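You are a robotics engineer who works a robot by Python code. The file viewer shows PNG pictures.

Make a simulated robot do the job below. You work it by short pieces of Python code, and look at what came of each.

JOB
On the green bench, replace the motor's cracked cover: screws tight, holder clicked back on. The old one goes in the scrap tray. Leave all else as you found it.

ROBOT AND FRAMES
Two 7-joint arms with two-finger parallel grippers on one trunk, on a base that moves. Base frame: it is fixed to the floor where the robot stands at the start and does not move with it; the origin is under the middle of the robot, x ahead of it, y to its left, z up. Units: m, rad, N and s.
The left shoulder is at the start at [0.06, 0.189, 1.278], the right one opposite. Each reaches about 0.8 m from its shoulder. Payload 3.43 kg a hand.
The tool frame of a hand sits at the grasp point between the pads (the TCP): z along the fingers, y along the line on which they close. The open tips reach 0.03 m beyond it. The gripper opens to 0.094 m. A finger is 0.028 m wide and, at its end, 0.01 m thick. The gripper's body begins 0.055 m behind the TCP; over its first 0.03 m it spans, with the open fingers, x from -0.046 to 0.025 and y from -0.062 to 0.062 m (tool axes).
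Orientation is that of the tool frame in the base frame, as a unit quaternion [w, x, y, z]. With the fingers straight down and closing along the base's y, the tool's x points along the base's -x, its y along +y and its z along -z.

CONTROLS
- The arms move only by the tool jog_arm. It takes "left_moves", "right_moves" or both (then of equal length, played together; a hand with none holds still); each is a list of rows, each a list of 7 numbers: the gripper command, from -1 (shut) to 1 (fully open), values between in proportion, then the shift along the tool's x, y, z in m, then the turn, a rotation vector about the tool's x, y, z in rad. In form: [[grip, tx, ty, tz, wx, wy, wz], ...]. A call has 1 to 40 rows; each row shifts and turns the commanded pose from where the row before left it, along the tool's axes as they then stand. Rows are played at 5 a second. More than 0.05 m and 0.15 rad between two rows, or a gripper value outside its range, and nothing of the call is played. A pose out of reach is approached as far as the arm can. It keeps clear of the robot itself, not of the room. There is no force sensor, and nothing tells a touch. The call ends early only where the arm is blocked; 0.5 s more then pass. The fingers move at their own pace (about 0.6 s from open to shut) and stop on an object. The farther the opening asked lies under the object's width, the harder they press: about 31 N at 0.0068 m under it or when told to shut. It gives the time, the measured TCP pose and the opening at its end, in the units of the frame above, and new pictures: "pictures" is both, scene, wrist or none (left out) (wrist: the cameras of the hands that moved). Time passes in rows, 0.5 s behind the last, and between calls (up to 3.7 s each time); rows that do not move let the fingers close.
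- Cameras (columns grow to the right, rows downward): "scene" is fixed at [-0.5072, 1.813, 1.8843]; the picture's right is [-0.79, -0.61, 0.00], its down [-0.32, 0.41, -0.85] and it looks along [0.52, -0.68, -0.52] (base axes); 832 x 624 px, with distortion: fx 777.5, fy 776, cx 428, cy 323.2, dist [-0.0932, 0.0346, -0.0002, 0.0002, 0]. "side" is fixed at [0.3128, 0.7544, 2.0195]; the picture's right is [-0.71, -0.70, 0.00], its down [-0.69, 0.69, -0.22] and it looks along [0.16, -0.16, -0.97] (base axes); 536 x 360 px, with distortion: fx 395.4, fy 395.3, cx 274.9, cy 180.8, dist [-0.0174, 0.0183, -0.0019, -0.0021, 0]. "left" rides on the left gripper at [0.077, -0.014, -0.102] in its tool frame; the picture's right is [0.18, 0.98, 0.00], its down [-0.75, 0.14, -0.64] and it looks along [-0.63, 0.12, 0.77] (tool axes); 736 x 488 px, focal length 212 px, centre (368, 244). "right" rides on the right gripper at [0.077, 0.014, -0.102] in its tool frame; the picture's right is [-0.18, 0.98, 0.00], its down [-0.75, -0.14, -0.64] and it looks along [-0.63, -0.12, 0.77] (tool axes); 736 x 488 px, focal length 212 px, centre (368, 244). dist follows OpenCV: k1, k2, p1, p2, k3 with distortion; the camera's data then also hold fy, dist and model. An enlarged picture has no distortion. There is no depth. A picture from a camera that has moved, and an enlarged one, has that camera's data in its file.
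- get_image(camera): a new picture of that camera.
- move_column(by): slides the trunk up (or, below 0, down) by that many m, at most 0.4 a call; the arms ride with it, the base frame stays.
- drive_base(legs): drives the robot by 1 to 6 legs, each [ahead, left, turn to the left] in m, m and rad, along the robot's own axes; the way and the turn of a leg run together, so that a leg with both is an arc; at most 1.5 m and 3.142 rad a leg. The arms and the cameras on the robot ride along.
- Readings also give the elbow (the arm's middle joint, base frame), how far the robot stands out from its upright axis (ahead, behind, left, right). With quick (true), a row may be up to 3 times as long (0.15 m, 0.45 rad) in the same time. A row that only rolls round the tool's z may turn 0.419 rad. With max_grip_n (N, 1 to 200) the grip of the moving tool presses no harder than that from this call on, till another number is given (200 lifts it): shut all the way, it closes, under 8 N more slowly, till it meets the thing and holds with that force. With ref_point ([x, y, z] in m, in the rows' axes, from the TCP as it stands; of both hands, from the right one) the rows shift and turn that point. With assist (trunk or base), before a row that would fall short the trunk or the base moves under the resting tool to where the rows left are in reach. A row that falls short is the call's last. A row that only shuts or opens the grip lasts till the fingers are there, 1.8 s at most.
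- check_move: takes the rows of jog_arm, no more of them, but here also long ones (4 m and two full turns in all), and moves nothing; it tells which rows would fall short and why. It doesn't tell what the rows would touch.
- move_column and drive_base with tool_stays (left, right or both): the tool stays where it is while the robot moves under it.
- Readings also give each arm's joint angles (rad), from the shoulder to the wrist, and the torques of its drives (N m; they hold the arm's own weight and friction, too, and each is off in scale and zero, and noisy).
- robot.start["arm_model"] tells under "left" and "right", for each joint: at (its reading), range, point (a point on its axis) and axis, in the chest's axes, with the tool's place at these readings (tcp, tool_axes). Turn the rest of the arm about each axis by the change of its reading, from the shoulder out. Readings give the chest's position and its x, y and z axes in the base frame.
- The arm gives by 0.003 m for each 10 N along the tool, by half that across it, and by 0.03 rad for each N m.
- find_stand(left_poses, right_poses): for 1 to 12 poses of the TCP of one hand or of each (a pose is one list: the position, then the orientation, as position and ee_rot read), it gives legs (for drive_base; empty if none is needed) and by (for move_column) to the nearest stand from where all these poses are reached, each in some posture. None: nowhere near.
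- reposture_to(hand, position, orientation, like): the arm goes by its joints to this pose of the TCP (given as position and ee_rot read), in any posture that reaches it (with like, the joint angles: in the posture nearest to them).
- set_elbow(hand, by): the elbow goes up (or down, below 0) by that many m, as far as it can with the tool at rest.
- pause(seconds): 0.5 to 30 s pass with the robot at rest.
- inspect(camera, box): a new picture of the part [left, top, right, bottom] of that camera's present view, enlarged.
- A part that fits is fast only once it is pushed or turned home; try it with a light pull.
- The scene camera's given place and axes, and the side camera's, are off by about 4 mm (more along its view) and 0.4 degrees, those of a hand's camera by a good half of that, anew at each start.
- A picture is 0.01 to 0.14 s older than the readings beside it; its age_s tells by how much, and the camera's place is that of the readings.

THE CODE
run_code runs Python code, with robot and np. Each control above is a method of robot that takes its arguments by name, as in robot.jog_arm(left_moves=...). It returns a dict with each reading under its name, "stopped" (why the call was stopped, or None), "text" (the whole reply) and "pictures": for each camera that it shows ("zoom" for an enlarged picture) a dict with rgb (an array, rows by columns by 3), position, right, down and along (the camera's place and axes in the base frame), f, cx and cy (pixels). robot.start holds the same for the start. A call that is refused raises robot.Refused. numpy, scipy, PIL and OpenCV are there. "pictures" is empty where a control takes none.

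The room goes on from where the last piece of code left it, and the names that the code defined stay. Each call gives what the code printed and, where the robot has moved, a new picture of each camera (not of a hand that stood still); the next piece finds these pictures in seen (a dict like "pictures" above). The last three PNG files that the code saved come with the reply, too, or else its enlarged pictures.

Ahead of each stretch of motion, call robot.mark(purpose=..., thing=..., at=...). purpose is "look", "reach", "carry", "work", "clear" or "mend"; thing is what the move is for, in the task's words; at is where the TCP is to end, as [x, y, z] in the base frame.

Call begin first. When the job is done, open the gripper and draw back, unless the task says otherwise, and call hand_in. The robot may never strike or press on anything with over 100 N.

Request:
begin()

```text
The code runs in /workdir/runs/start0.
t: 0.0
left_position: [0.1429, 0.4386, 1.1853]
left_ee_rot: [0.0, 0.0, 1.0, 0.0]
left_width: 0.0942
left_joint angles: [1.25, 0.024, 0.18, 2.285, 0.0, 0.653, -1.25]
left_joint torques: [0.46, -4.61, -9.37, -3.37, 0.03, 0.0, -0.02]
left_elbow: [0.0797, 0.257, 1.5861]
right_position: [0.2852, 0.0261, 1.1585]
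right_ee_rot: [-0.001, -0.001, 1.0, 0.0]
right_width: 0.0939
right_joint angles: [-0.761, 0.15, 0.295, 2.07, 0.0, 0.627, 0.761]
right_joint torques: [-0.19, -6.75, -5.9, -4.2, 0.08, 0.06, 0.17]
right_elbow: [0.1499, -0.1058, 1.564]
trunk travel left (down, up): [-0.85, 0.14]
robot x, y, heading: [-0.0009, -0.0005, 0.0]
stands out: [0.34, 0.23, 0.501, 0.28]
chest position: [0.0005, 0.0015, 1.278]
chest axes: [[1.0, 0.0, -0.0003], [0.0, 1.0, -0.0012], [0.0003, 0.0012, 1.0]]
at 0 s; pictures: scene, right, left, side
```

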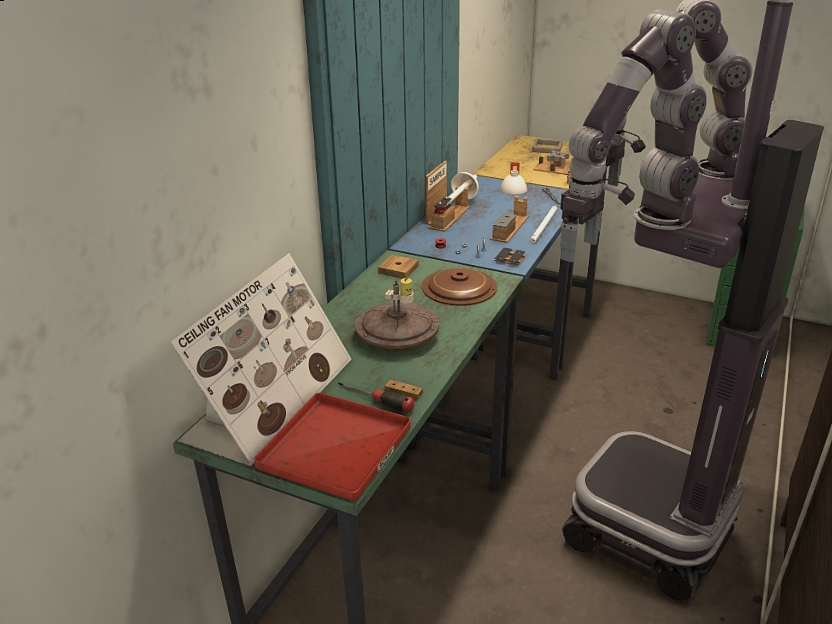

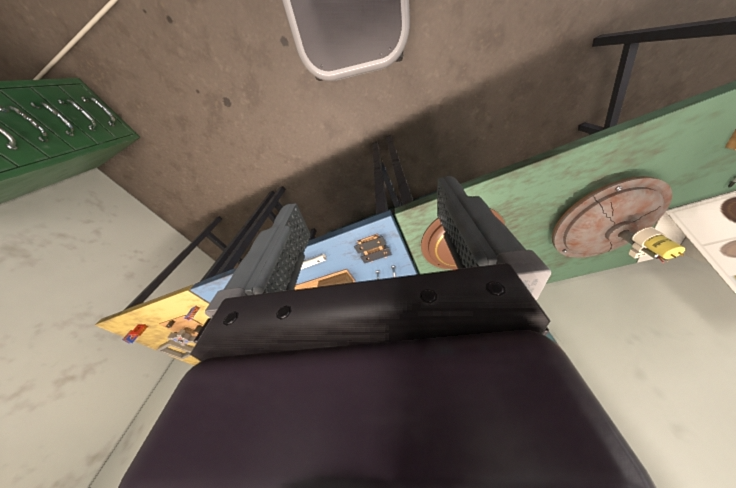

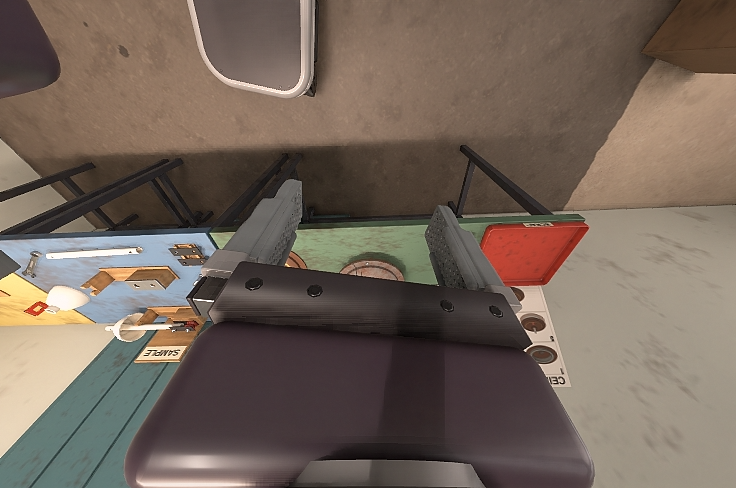

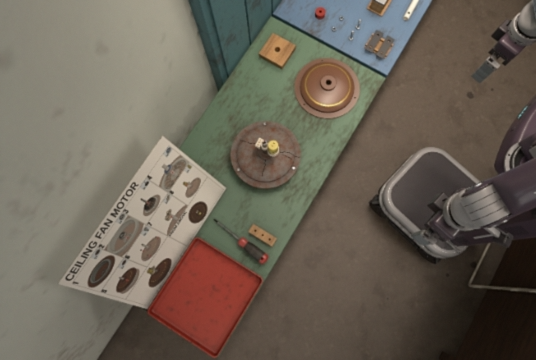

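```python
from PIL import Image
import cv2
def sv(p,name):
    Image.fromarray(p['rgb']).save(name)
r=robot.inspect(camera='scene',box=[165,245,365,465]); sv(r['pictures']['zoom'],'a.png'); print(r['text'])
r=robot.inspect(camera='scene',box=[340,245,510,365]); sv(r['pictures']['zoom'],'b.png')
r=robot.inspect(camera='side',box=[215,105,315,205]); sv(r['pictures']['zoom'],'c.png')
print(robot.start.keys())
print({k:(v if k!='rgb' else v.shape) for k,v in r['pictures']['zoom'].items()})
print(robot.start['arm_model'])
```

```text
2.81 times; it has an f, cx and cy of its own
dict_keys(['stopped', 'text', 't', 'left_position', 'left_ee_rot', 'left_width', 'left_joint angles', 'left_joint torques', 'left_elbow', 'right_position', 'right_ee_rot', 'right_width', 'right_joint angles', 'right_joint torques', 'right_elbow', 'trunk travel left (down, up)', 'robot x, y, heading', 'stands out', 'chest position', 'chest axes', 'pictures', 'arm_model'])
{'position': array([0.3128, 0.7544, 2.0195]), 'right': array([-0.7092, -0.705 ,  0.    ]), 'down': array([-0.6871,  0.6913, -0.2235]), 'along': array([ 0.1576, -0.1585, -0.9747]), 'f': 1412.7, 'cx': 303.2, 'cy': 270.8, 'age_s': 0.05, 'rgb': (357, 536, 3)}
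{'left': {'at': [1.24983, 0.02496, 0.17925, 2.28429, -0.00017, 0.65328, -1.24983], 'range': [[-2.25147, 2.25147], [-0.31416, 2.70526], [-0.45379, 1.65806], [0.03491, 2.56563], [-2.86234, 2.86234], [-2.00713, 0.95993], [-3.00197, 3.00197]], 'point': [[0.0597, 0.1875, -0.0994], [0.0596, 0.1874, 0.0006], [0.0608, 0.1909, 0.1593], [0.0817, 0.2535, 0.3079], [0.1069, 0.3296, 0.2603], [0.1423, 0.4359, 0.1144], [0.1423, 0.4359, 0.0444]], 'axis': [[-0.0003, -0.0012, 1.0], [-0.9489, 0.3155, 0.0001], [-0.9489, 0.3155, 0.0001], [-0.9489, 0.3155, 0.0001], [-0.192, -0.5776, 0.7934], [-0.9489, 0.3156, 0.0002], [-0.0002, -0.0012, 1.0]], 'slides': [False, False, False, False, False, False, False], 'tcp': [0.1423, 0.4361, -0.0906], 'tool_axes': [[-1.0, 0.0001, -0.0002], [0.0001, 1.0, 0.0012], [0.0002, 0.0012, -1.0]]}, 'right': {'at': [-0.76114, 0.1501, 0.29548, 2.06979, -0.00035, 0.62605, 0.76149], 'range': [[-2.25147, 2.25147], [-0.31416, 2.70526], [-0.45379, 1.65806], [0.03491, 2.56563], [-2.86234, 2.86234], [-2.00713, 0.95993], [-3.00197, 3.00197]], 'point': [[0.0597, -0.1902, -0.0998], [0.0596, -0.1903, 0.0002], [0.0768, -0.1741, 0.1572], [0.1489, -0.1055, 0.2856], [0.206, -0.0511, 0.2359], [0.2841, 0.0235, 0.087], [0.2842, 0.0235, 0.017]], 'axis': [[0.0003, 0.0012, -1.0], [-0.6897, 0.7241, 0.0006], [-0.6897, 0.7241, 0.0006], [-0.6897, 0.7241, 0.0006], [0.4246, 0.4052, -0.8097], [-0.6899, 0.7239, 0.0004], [0.0005, 0.0011, -1.0]], 'slides': [False, False, False, False, False, False, False], 'tcp': [0.2842, 0.0237, -0.118], 'tool_axes': [[-1.0, 0.0001, -0.0005], [0.0001, 1.0, 0.0011], [0.0005, 0.0011, -1.0]]}}
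at 0 s; pictures: a.png, b.png, c.png
```

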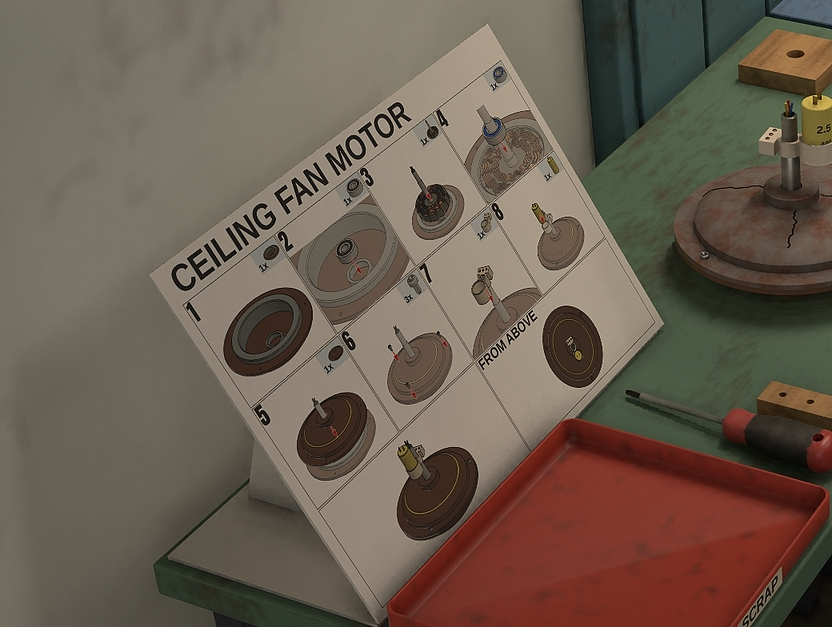

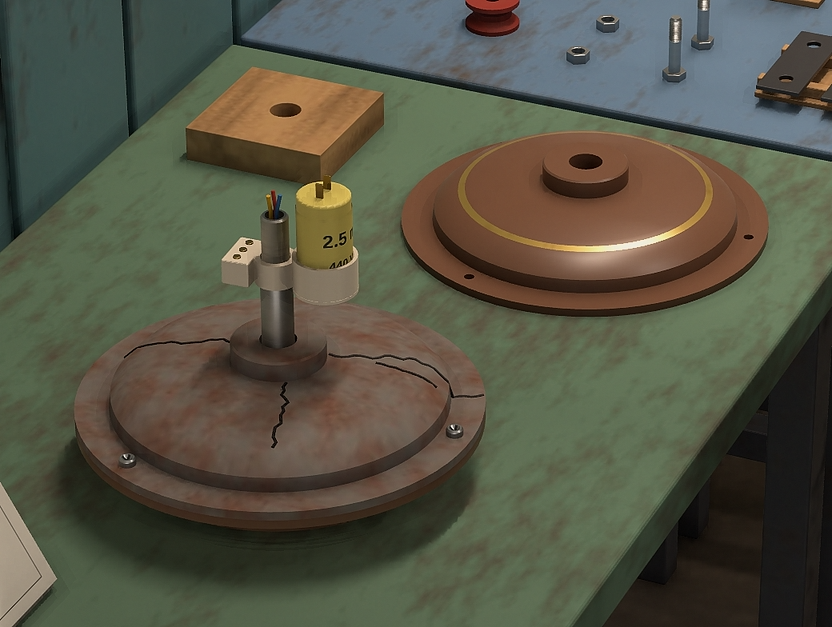

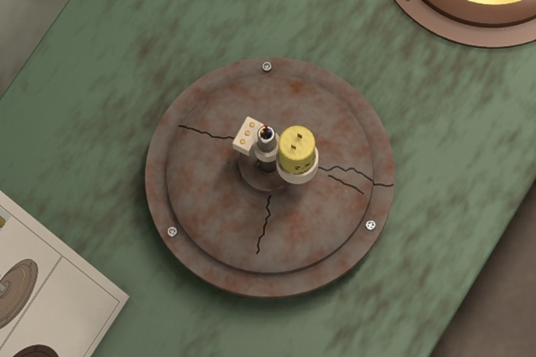

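```python
r=robot.inspect(camera='scene',box=[215,250,335,360]); sv(r['pictures']['zoom'],'a.png'); print(r['text'])
r=robot.inspect(camera='scene',box=[215,325,345,440]); sv(r['pictures']['zoom'],'b.png')
r=robot.inspect(camera='scene',box=[320,355,440,430]); sv(r['pictures']['zoom'],'c.png')
```

```text
5.65 times; it has an f, cx and cy of its own
at 0 s; pictures: a.png, b.png, c.png
```

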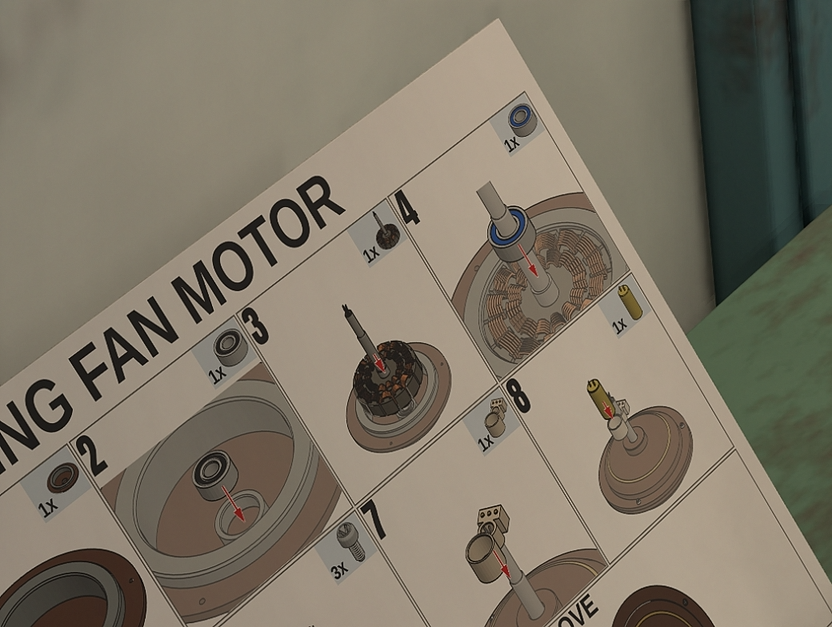

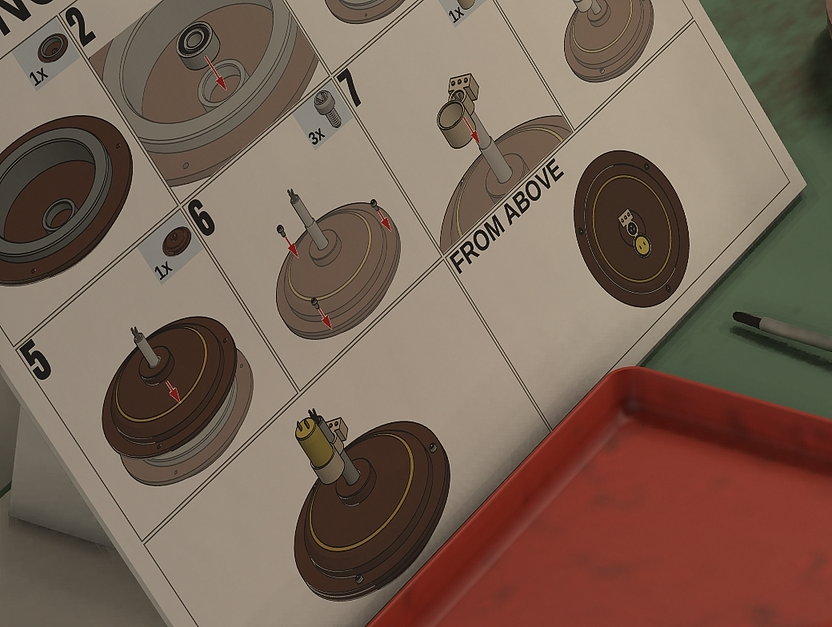

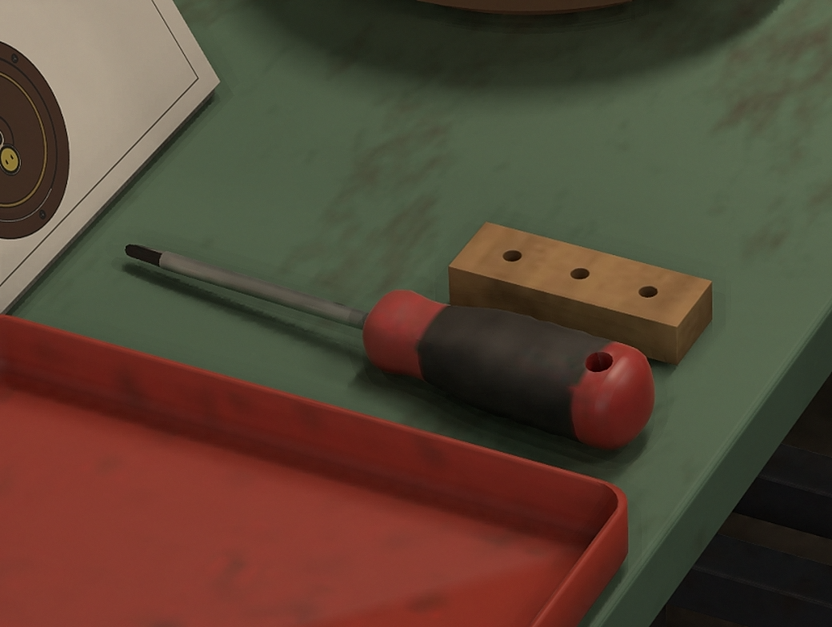

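```python
r=robot.inspect(camera='side',box=[125,135,235,250]); sv(r['pictures']['zoom'],'a.png'); print(r['text'])
r=robot.inspect(camera='side',box=[200,205,290,275]); sv(r['pictures']['zoom'],'b.png')
r=robot.inspect(camera='side',box=[250,25,370,125]); sv(r['pictures']['zoom'],'c.png')
```

```text
3.10 times; it has an f, cx and cy of its own
at 0 s; pictures: a.png, b.png, c.png
```

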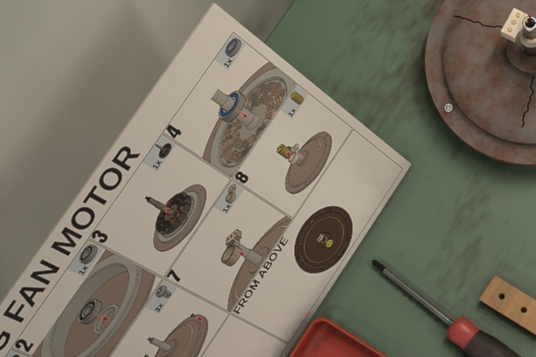

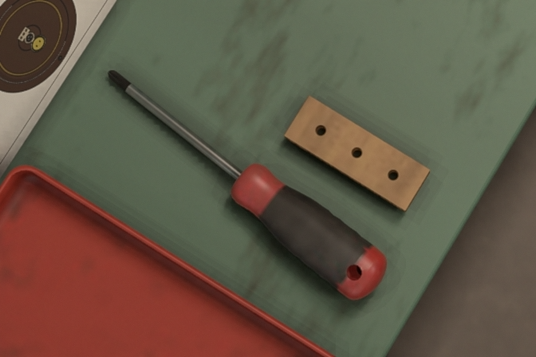

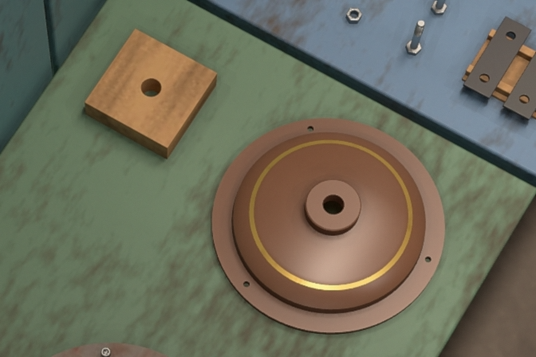

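```python
from scipy.spatial.transform import Rotation as Rot
def zoom(cam,box,name=None,up=1):
    p=robot.inspect(camera=cam,box=[int(b) for b in box])['pictures']['zoom']
    if name:
        im=Image.fromarray(p['rgb'])
        if up!=1: im=im.resize((im.width*up,im.height*up),Image.BICUBIC)
        im.save(name)
    return p
def ray(p,u,v):
    d=np.array(p['along'])+np.array(p['right'])*(u-p['cx'])/p['f']+np.array(p['down'])*(v-p['cy'])/p.get('fy',p['f'])
    return np.array(p['position'],float),d/np.linalg.norm(d)
def proj(p,X):
    X=np.asarray(X,float)-np.array(p['position'])
    z=X@np.array(p['along'])
    return np.stack([p['cx']+p['f']*(X@np.array(p['right']))/z,p['cy']+p.get('fy',p['f'])*(X@np.array(p['down']))/z],-1)
def onz(p,u,v,z):
    o,d=ray(p,u,v); return o+d*(z-o[2])/d[2]
def tri(*obs):
    A=np.zeros((3,3));b=np.zeros(3);rs=[]
    for p,u,v in obs:
        o,d=ray(p,u,v);M=np.eye(3)-np.outer(d,d);A+=M;b+=M@o;rs.append((o,M))
    X=np.linalg.solve(A,b)
    return X,[round(float(np.linalg.norm(M@(X-o))),4) for o,M in rs]
np.set_printoptions(precision=4,suppress=True,linewidth=150)
S1=zoom('scene',[345,270,450,355],'a.png')
T1=zoom('side',[222,118,310,194],'b.png',2)
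S2=zoom('scene',[375,272,425,322],'c.png')
for p in (S1,T1,S2): print({k:(v if k!='rgb' else v.shape) for k,v in p.items()})
```

```text
{'position': array([-0.5072,  1.813 ,  1.8843]), 'right': array([-0.7939, -0.608 ,  0.    ]), 'down': array([-0.3171,  0.414 , -0.8532]), 'along': array([ 0.5188, -0.6774, -0.5215]), 'f': 5722.2, 'cx': 641.0, 'cy': 392.5, 'age_s': 0.023, 'rgb': (627, 832, 3)}
{'position': array([0.3128, 0.7544, 2.0195]), 'right': array([-0.7092, -0.705 ,  0.    ]), 'down': array([-0.6871,  0.6913, -0.2235]), 'along': array([ 0.1576, -0.1585, -0.9747]), 'f': 1857.7, 'cx': 309.5, 'cy': 294.9, 'age_s': 0.05, 'rgb': (357, 536, 3)}
{'position': array([-0.5072,  1.813 ,  1.8843]), 'right': array([-0.7939, -0.608 ,  0.    ]), 'down': array([-0.3171,  0.414 , -0.8532]), 'along': array([ 0.5188, -0.6774, -0.5215]), 'f': 9720.0, 'cx': 766.5, 'cy': 642.1, 'age_s': 0.023, 'rgb': (627, 832, 3)}
at 0 s; pictures: a.png, b.png, c.png
```

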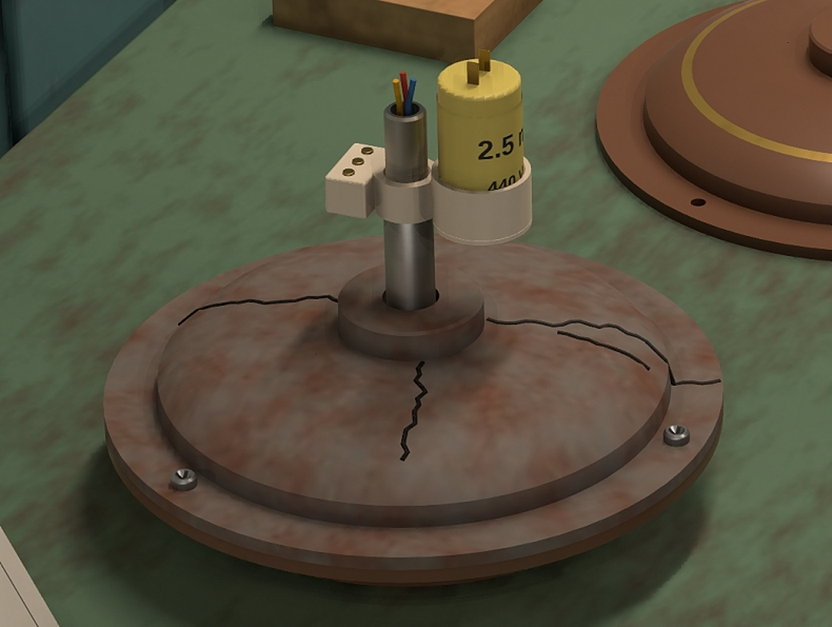

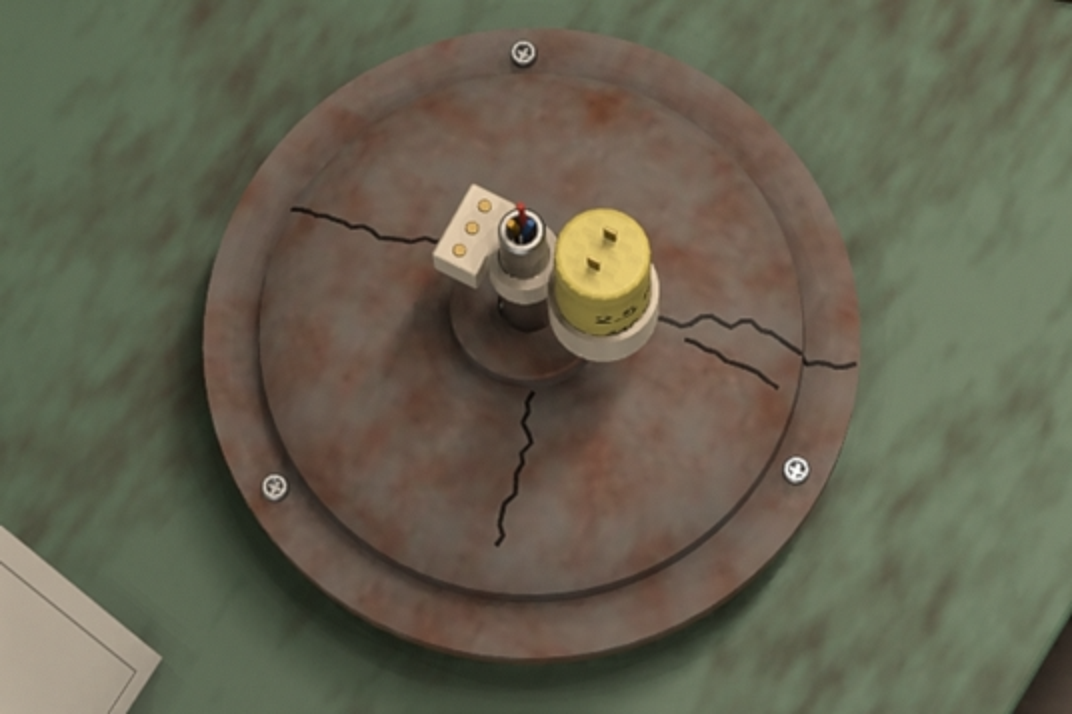

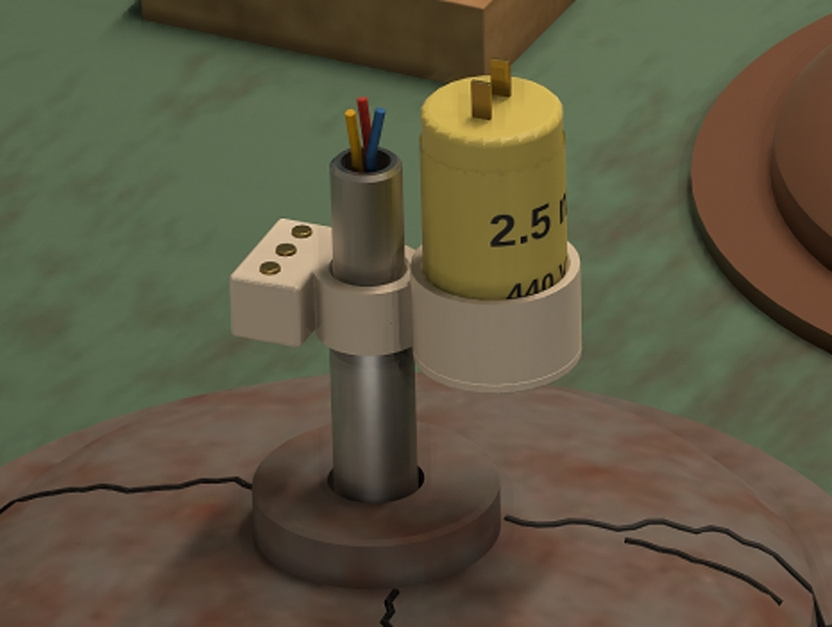

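```python
def t2(u,v): return ((u+.5)/2-.5,(v+.5)/2-.5)
pts={'screwA':((S1,183,475),(T1,*t2(274,486))),
'screwB':((S1,677,431),(T1,*t2(796,469))),
'shafttop':((S2,366,162),(T1,*t2(521,227))),
'captop':((S2,492,107),(T1,*t2(602,251))),
'term1':((S2,270,268),(T1,*t2(460,250))),
'term2':((S2,286,250),(T1,*t2(472,228))),
'term3':((S2,302,231),(T1,*t2(485,206))),
'crack':((S1,403,460),(T1,*t2(498,545))),
'crack2':((S1,179,324),(T1,*t2(292,209))),
'crack3':((S1,720,381),(T1,*t2(856,365))),
}
P={}
for k,v in pts.items():
    P[k],e=tri(*v); print(k,P[k],e)
print(onz(T1,*t2(523,52),P['screwA'][2]))
S3=zoom('scene',[375,245,505,320],'a.png')
T3=zoom('side',[285,50,370,125],'b.png',2)
T4=zoom('side',[250,25,305,75],'c.png',2)
```

```text
screwA [0.6023 0.6191 0.8604] [0.0014, 0.0014]
screwB [0.4871 0.4966 0.8607] [0.0012, 0.0012]
shafttop [0.5811 0.5241 0.9655] [0.0014, 0.0014]
captop [0.5548 0.5166 0.9832] [0.0012, 0.0012]
term1 [0.5951 0.5376 0.9428] [0.0012, 0.0012]
term2 [0.5974 0.53   0.9427] [0.0013, 0.0013]
term3 [0.5996 0.5223 0.9429] [0.0012, 0.0012]
crack [0.5347 0.5843 0.8747] [0.0011, 0.0011]
crack2 [0.6643 0.5505 0.8645] [0.0014, 0.0014]
crack3 [0.4983 0.4571 0.8573] [0.0011, 0.0011]
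[0.6518 0.4588 0.8604]
at 0 s; pictures: a.png, b.png, c.png
```

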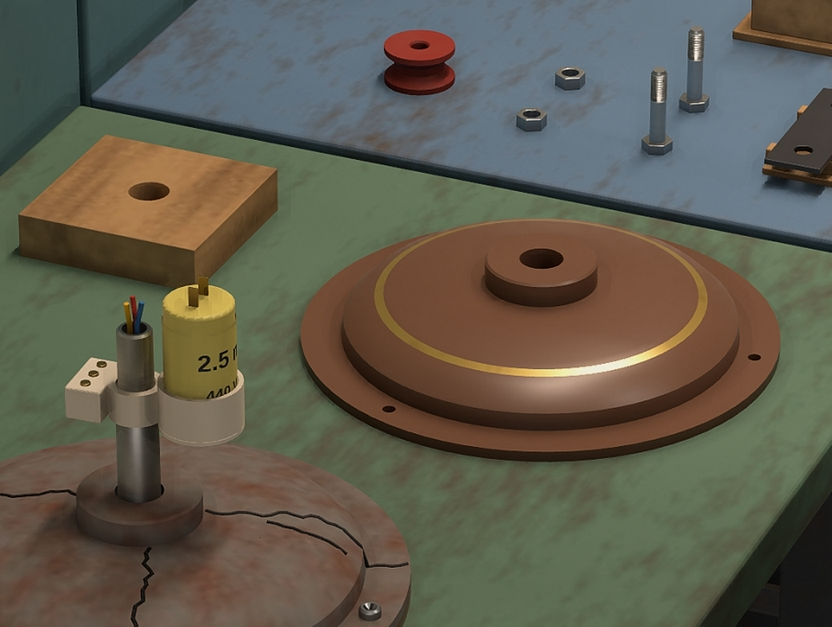

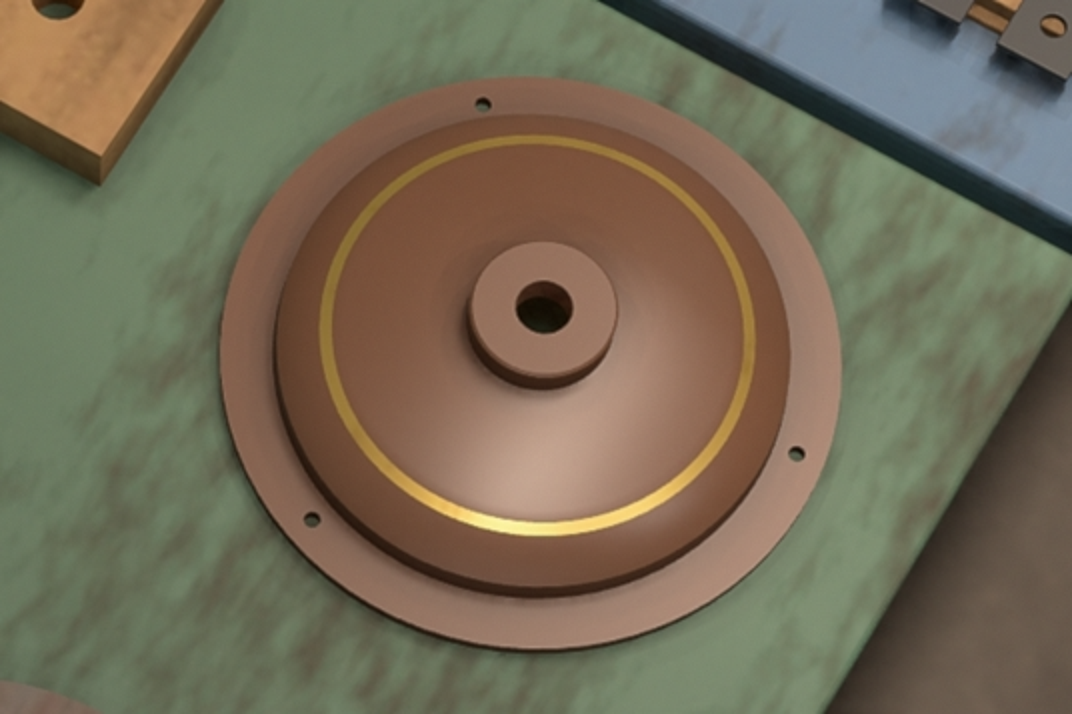

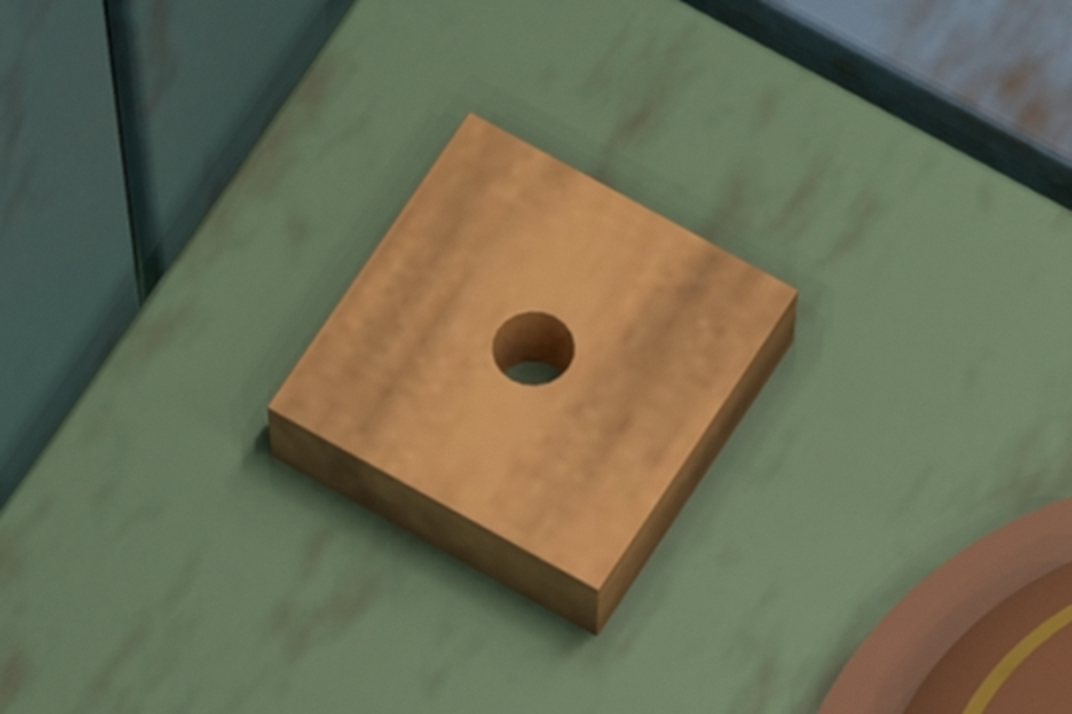

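```python
pts={'nh1':((S3,388,409),(T3,*t2(312,519))),
'nh2':((S3,754,357),(T3,*t2(797,454))),
'nhub':((S3,541,258),(T3,*t2(544,307))),
'blk':((S3,149,191),(T4,*t2(533,348))),
'blkc':((S3,195,251),(T4,*t2(599,590))),
'blkc2':((S3,19,214),(T4,*t2(268,408))),
'blkc2b':((S3,20,250),(T4,*t2(270,452))),
'blkc3':((S3,277,168),(T4,*t2(798,292))),
'blkc4':((S3,107,135),(T4,*t2(472,113))),
}
for k,v in pts.items():
    P[k],e=tri(*v); print(k,P[k],e)
P['nh3']=onz(T3,*t2(483,104),P['nh1'][2]); print(P['nh3'])
P['screwC']=onz(T1,*t2(523,52),P['screwA'][2])
S5=zoom('scene',[330,365,430,425],'a.png')
T5=zoom('side',[205,210,285,270],'b.png',2)
T6=zoom('side',[130,225,285,360],'c.png',2)
S6=zoom('scene',[240,380,425,515])
```

```text
nh1 [0.6179 0.311  0.8215] [0.0012, 0.0012]
nh2 [0.5164 0.1768 0.8223] [0.001, 0.001]
nhub [0.6061 0.2147 0.8588] [0.0012, 0.0012]
blk [0.8124 0.2376 0.8375] [0.0018, 0.0018]
blkc [0.7582 0.2708 0.8373] [0.0017, 0.0017]
blkc2 [0.8449 0.292  0.8377] [0.0019, 0.0019]
blkc2b [0.8447 0.2926 0.8194] [0.0019, 0.0019]
blkc3 [0.7787 0.1841 0.8382] [0.0015, 0.0015]
blkc4 [0.866  0.2037 0.8368] [0.0019, 0.0019]
[0.6848 0.1565 0.8215]
at 0 s; pictures: a.png, b.png, c.png
```

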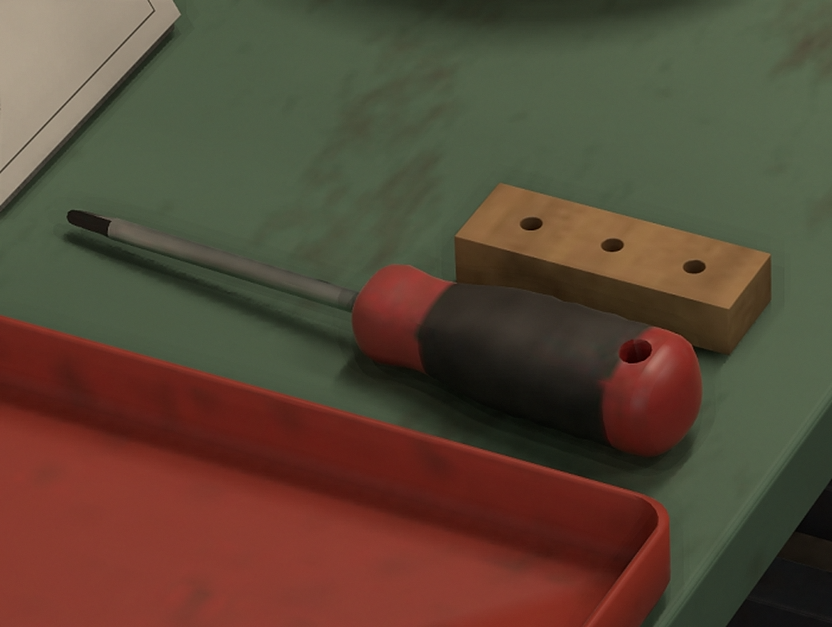

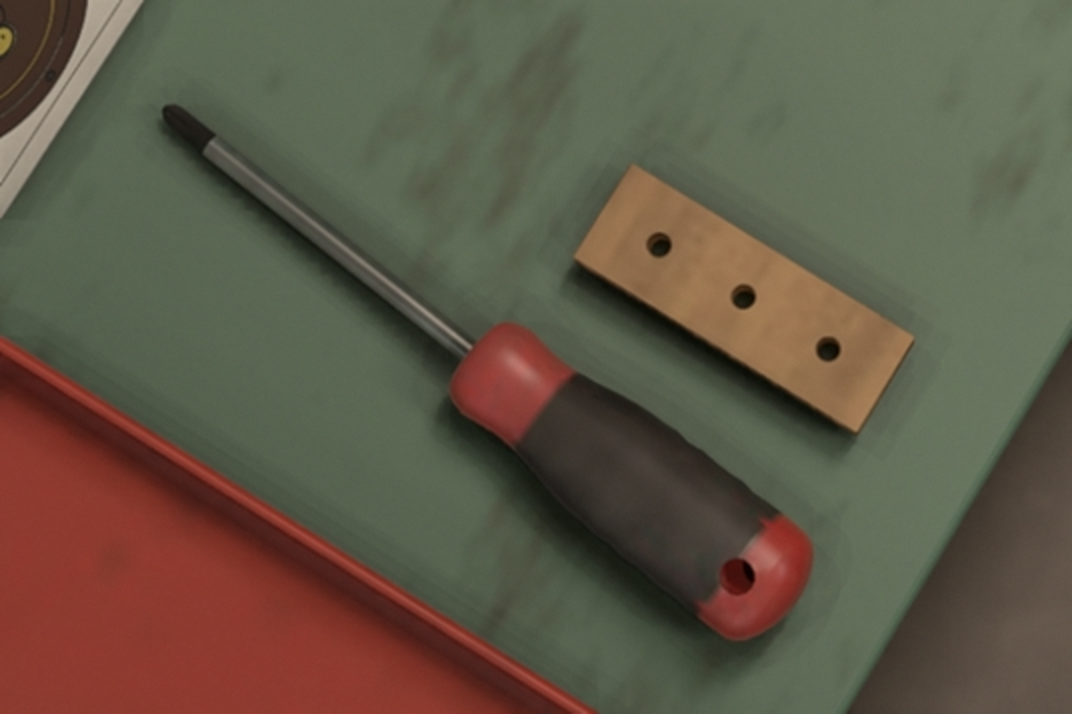

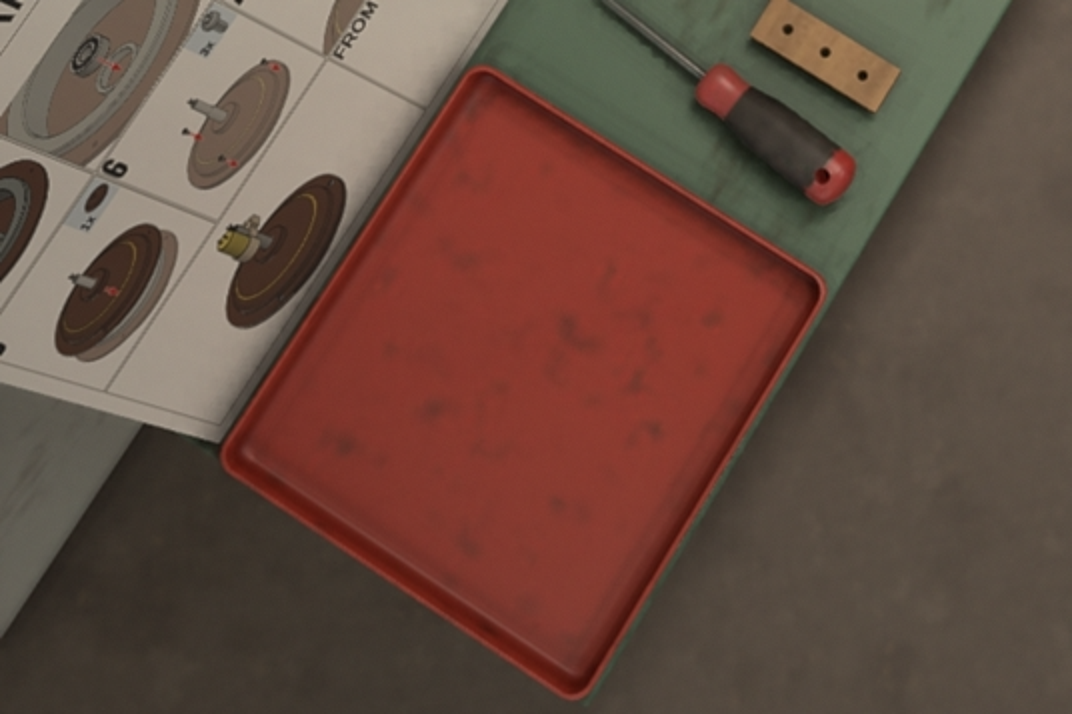

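```python
pts={'h1':((S5,531,224),(T5,*t2(659,244))),
'h2':((S5,612,245),(T5,*t2(744,296))),
'h3':((S5,694,267),(T5,*t2(828,348))),
'sb1':((S5,456,236),(T5,*t2(574,259))),
'sb2':((S5,729,309),(T5,*t2(857,432))),
'sb3':((S5,771,254),(T5,*t2(914,340))),
'sb4':((S5,502,183),(T5,*t2(633,165))),
'tip':((S5,67,215),(T5,*t2(165,109))),
'tipb':((S5,110,227),(T5,*t2(210,145))),
'neck':((S5,355,301),(T5,*t2(470,353))),
'hang':((S5,635,351),(T5,*t2(737,576))),
}
for k,v in pts.items():
    P[k],e=tri(*v); print(k,P[k],e)
for uv in [(792,598),(780,515),(700,612),(575,374),(515,446),(680,430),(598,530),(520,324),(452,400)]:
    print(uv,onz(T5,*t2(*uv),0.835))
for uv in [(478,62),(830,283),(580,705),(217,460)]:
    print('tray',onz(T6,*t2(*uv),0.84))
for uv in [(1072,325),(840,714)]:
    print('edge',onz(T5,*t2(*uv),0.818))
for uv in [(1072,300),(825,714),(1072,258),(600,0)]:
    print('edge',onz(T3,*t2(*uv),0.818))
sv(S6,'a.png')
S7=zoom('scene',[165,245,365,465])
T7=zoom('side',[40,120,250,330],'b.png',2)
C=(P['screwA']+P['screwB']+P['screwC'])/3
for k in 'ABC':
    d=P['screw'+k]-C; print(k,np.hypot(d[0],d[1]),np.degrees(np.arctan2(d[1],d[0])))
CN=(P['nh1']+P['nh2']+P['nh3'])/3
for k in '123':
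    d=P['nh'+k]-CN; print(k,np.hypot(d[0],d[1]),np.degrees(np.arctan2(d[1],d[0])))
print(C,CN)
```

```text
h1 [0.4377 0.7105 0.8332] [0.001, 0.001]
h2 [0.4134 0.7047 0.8334] [0.0009, 0.0009]
h3 [0.3892 0.6989 0.8334] [0.001, 0.001]
sb1 [0.45   0.7282 0.8339] [0.0011, 0.0011]
sb2 [0.3694 0.7086 0.8338] [0.0009, 0.0009]
sb3 [0.3753 0.6824 0.8343] [0.0009, 0.0009]
sb4 [0.4563 0.701  0.8337] [0.0013, 0.0013]
tip [0.5531 0.7751 0.8227] [0.0009, 0.0009]
tipb [0.538  0.7734 0.8242] [0.0008, 0.0008]
neck [0.4535 0.7641 0.8311] [0.0007, 0.0007]
hang [0.3649 0.7545 0.8492] [0.0009, 0.0009]
(792, 598) [0.3528 0.7492 0.835 ]
(780, 515) [0.3692 0.7371 0.835 ]
(700, 612) [0.3665 0.7677 0.835 ]
(575, 374) [0.4301 0.7487 0.835 ]
(515, 446) [0.428  0.7717 0.835 ]
(680, 430) [0.4017 0.7399 0.835 ]
(598, 530) [0.3986 0.7715 0.835 ]
(520, 324) [0.4488 0.7498 0.835 ]
(452, 400) [0.4473 0.7749 0.835 ]
tray [0.5485 0.8475 0.84  ]
tray [0.3218 0.7928 0.84  ]
tray [0.262  1.0382 0.84  ]
tray [0.491  1.0921 0.84  ]
edge [0.3511 0.651  0.818 ]
edge [0.3247 0.7608 0.818 ]
edge [0.4889 0.0651 0.818 ]
edge [0.4473 0.239  0.818 ]
edge [0.4995 0.0531 0.818 ]
edge [0.6843 0.0959 0.818 ]
A 0.09677818777767985 76.90896265208853
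B 0.09744929400650644 -163.18449678244033
C 0.09725263025149707 -42.79551894806278
1 0.09691864411903757 83.15527342011515
2 0.09763668175035098 -157.09611997831914
3 0.0976490401358804 -36.60601859947287
[0.5804 0.5248 0.8605] [0.6064 0.2147 0.8218]
at 0 s; pictures: a.png, b.png
```

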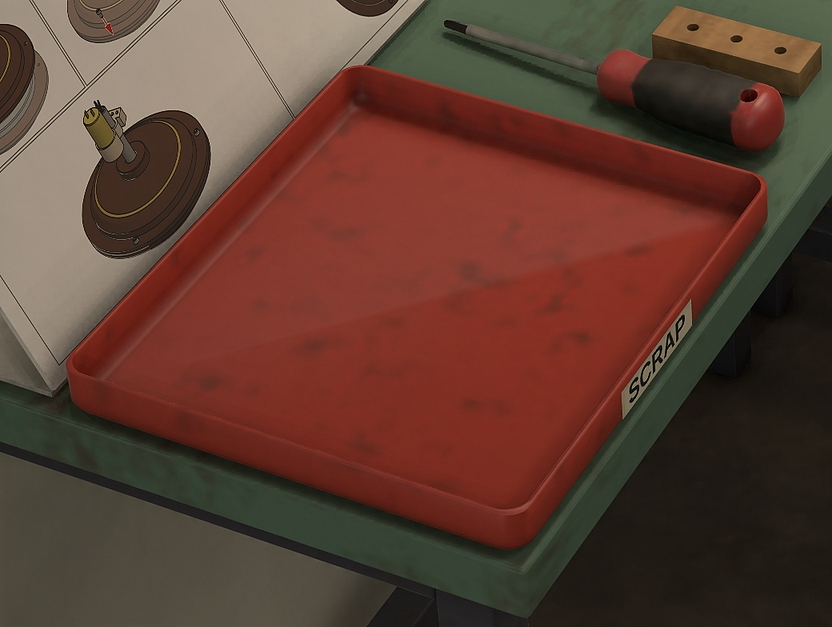

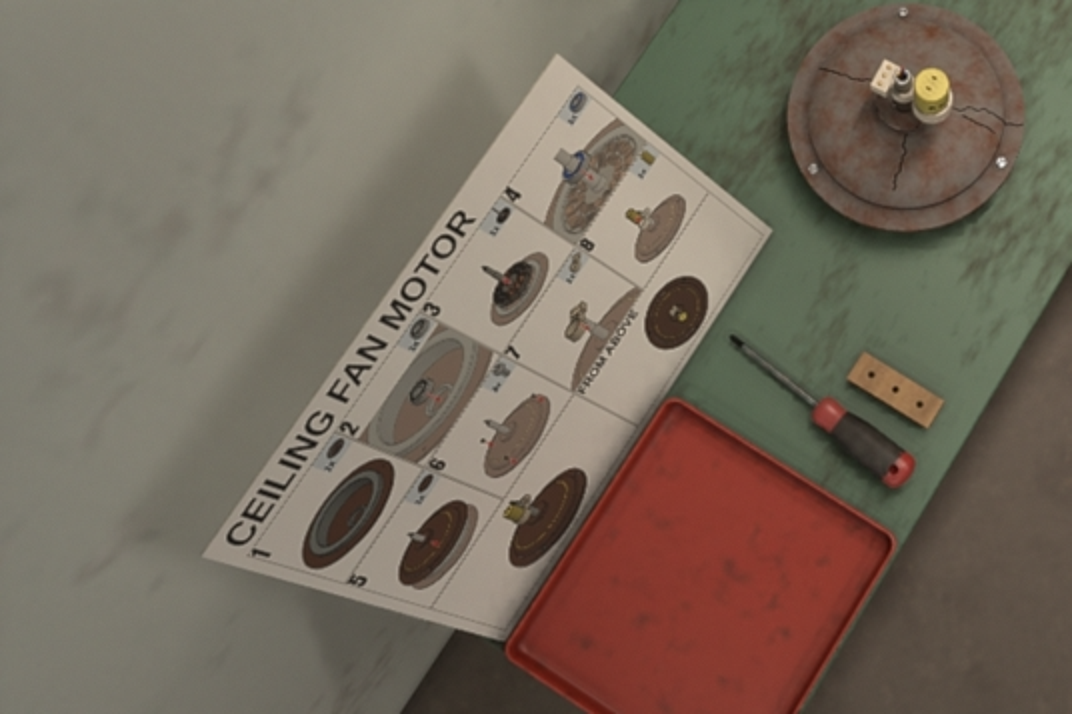

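```python
pts={'cardTL':((S7,150,273),(T7,*t2(203,556))),'cardTR':((S7,488,24),(T7,*t2(557,54))),'cardBR':((S7,663,324),(T7,*t2(772,231)))}
for k,v in pts.items():
    P[k],e=tri(*v); print(k,P[k],e)
R0=zoom('right',[545,160,705,280],'a.png')
L0=zoom('left',[180,150,540,330],'b.png')
S8=zoom('scene',[535,120,665,280],'c.png')
print({k:(v if k!='rgb' else v.shape) for k,v in R0.items()})
print({k:(v if k!='rgb' else v.shape) for k,v in robot.start['pictures']['left'].items()})
import inspect as ins
print([m for m in dir(robot) if not m.startswith('_')])
```

```text
cardTL [0.6451 1.1242 1.082 ] [0.0011, 0.0011]
cardTR [0.7431 0.7169 1.0811] [0.0021, 0.0021]
cardBR [0.5963 0.6821 0.8224] [0.0013, 0.0013]
{'position': array([0.2094, 0.0412, 1.2594]), 'right': array([ 0.1847,  0.9828, -0.0016]), 'down': array([ 0.7544, -0.1407,  0.6411]), 'along': array([ 0.6298, -0.1197, -0.7675]), 'f': 861.1, 'cx': -677.1, 'cy': 341.6, 'age_s': 0.026, 'rgb': (488, 736, 3)}
{'position': array([0.0665, 0.4243, 1.2881]), 'right': array([-0.1833,  0.983 ,  0.0002]), 'down': array([0.7544, 0.1406, 0.6412]), 'along': array([ 0.6303,  0.1177, -0.7675]), 'f': 211.8, 'cx': 368.0, 'cy': 244.0, 'age_s': 0.042, 'rgb': (488, 736, 3)}
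['Refused', 'start']
at 0 s; pictures: a.png, b.png, c.png
```

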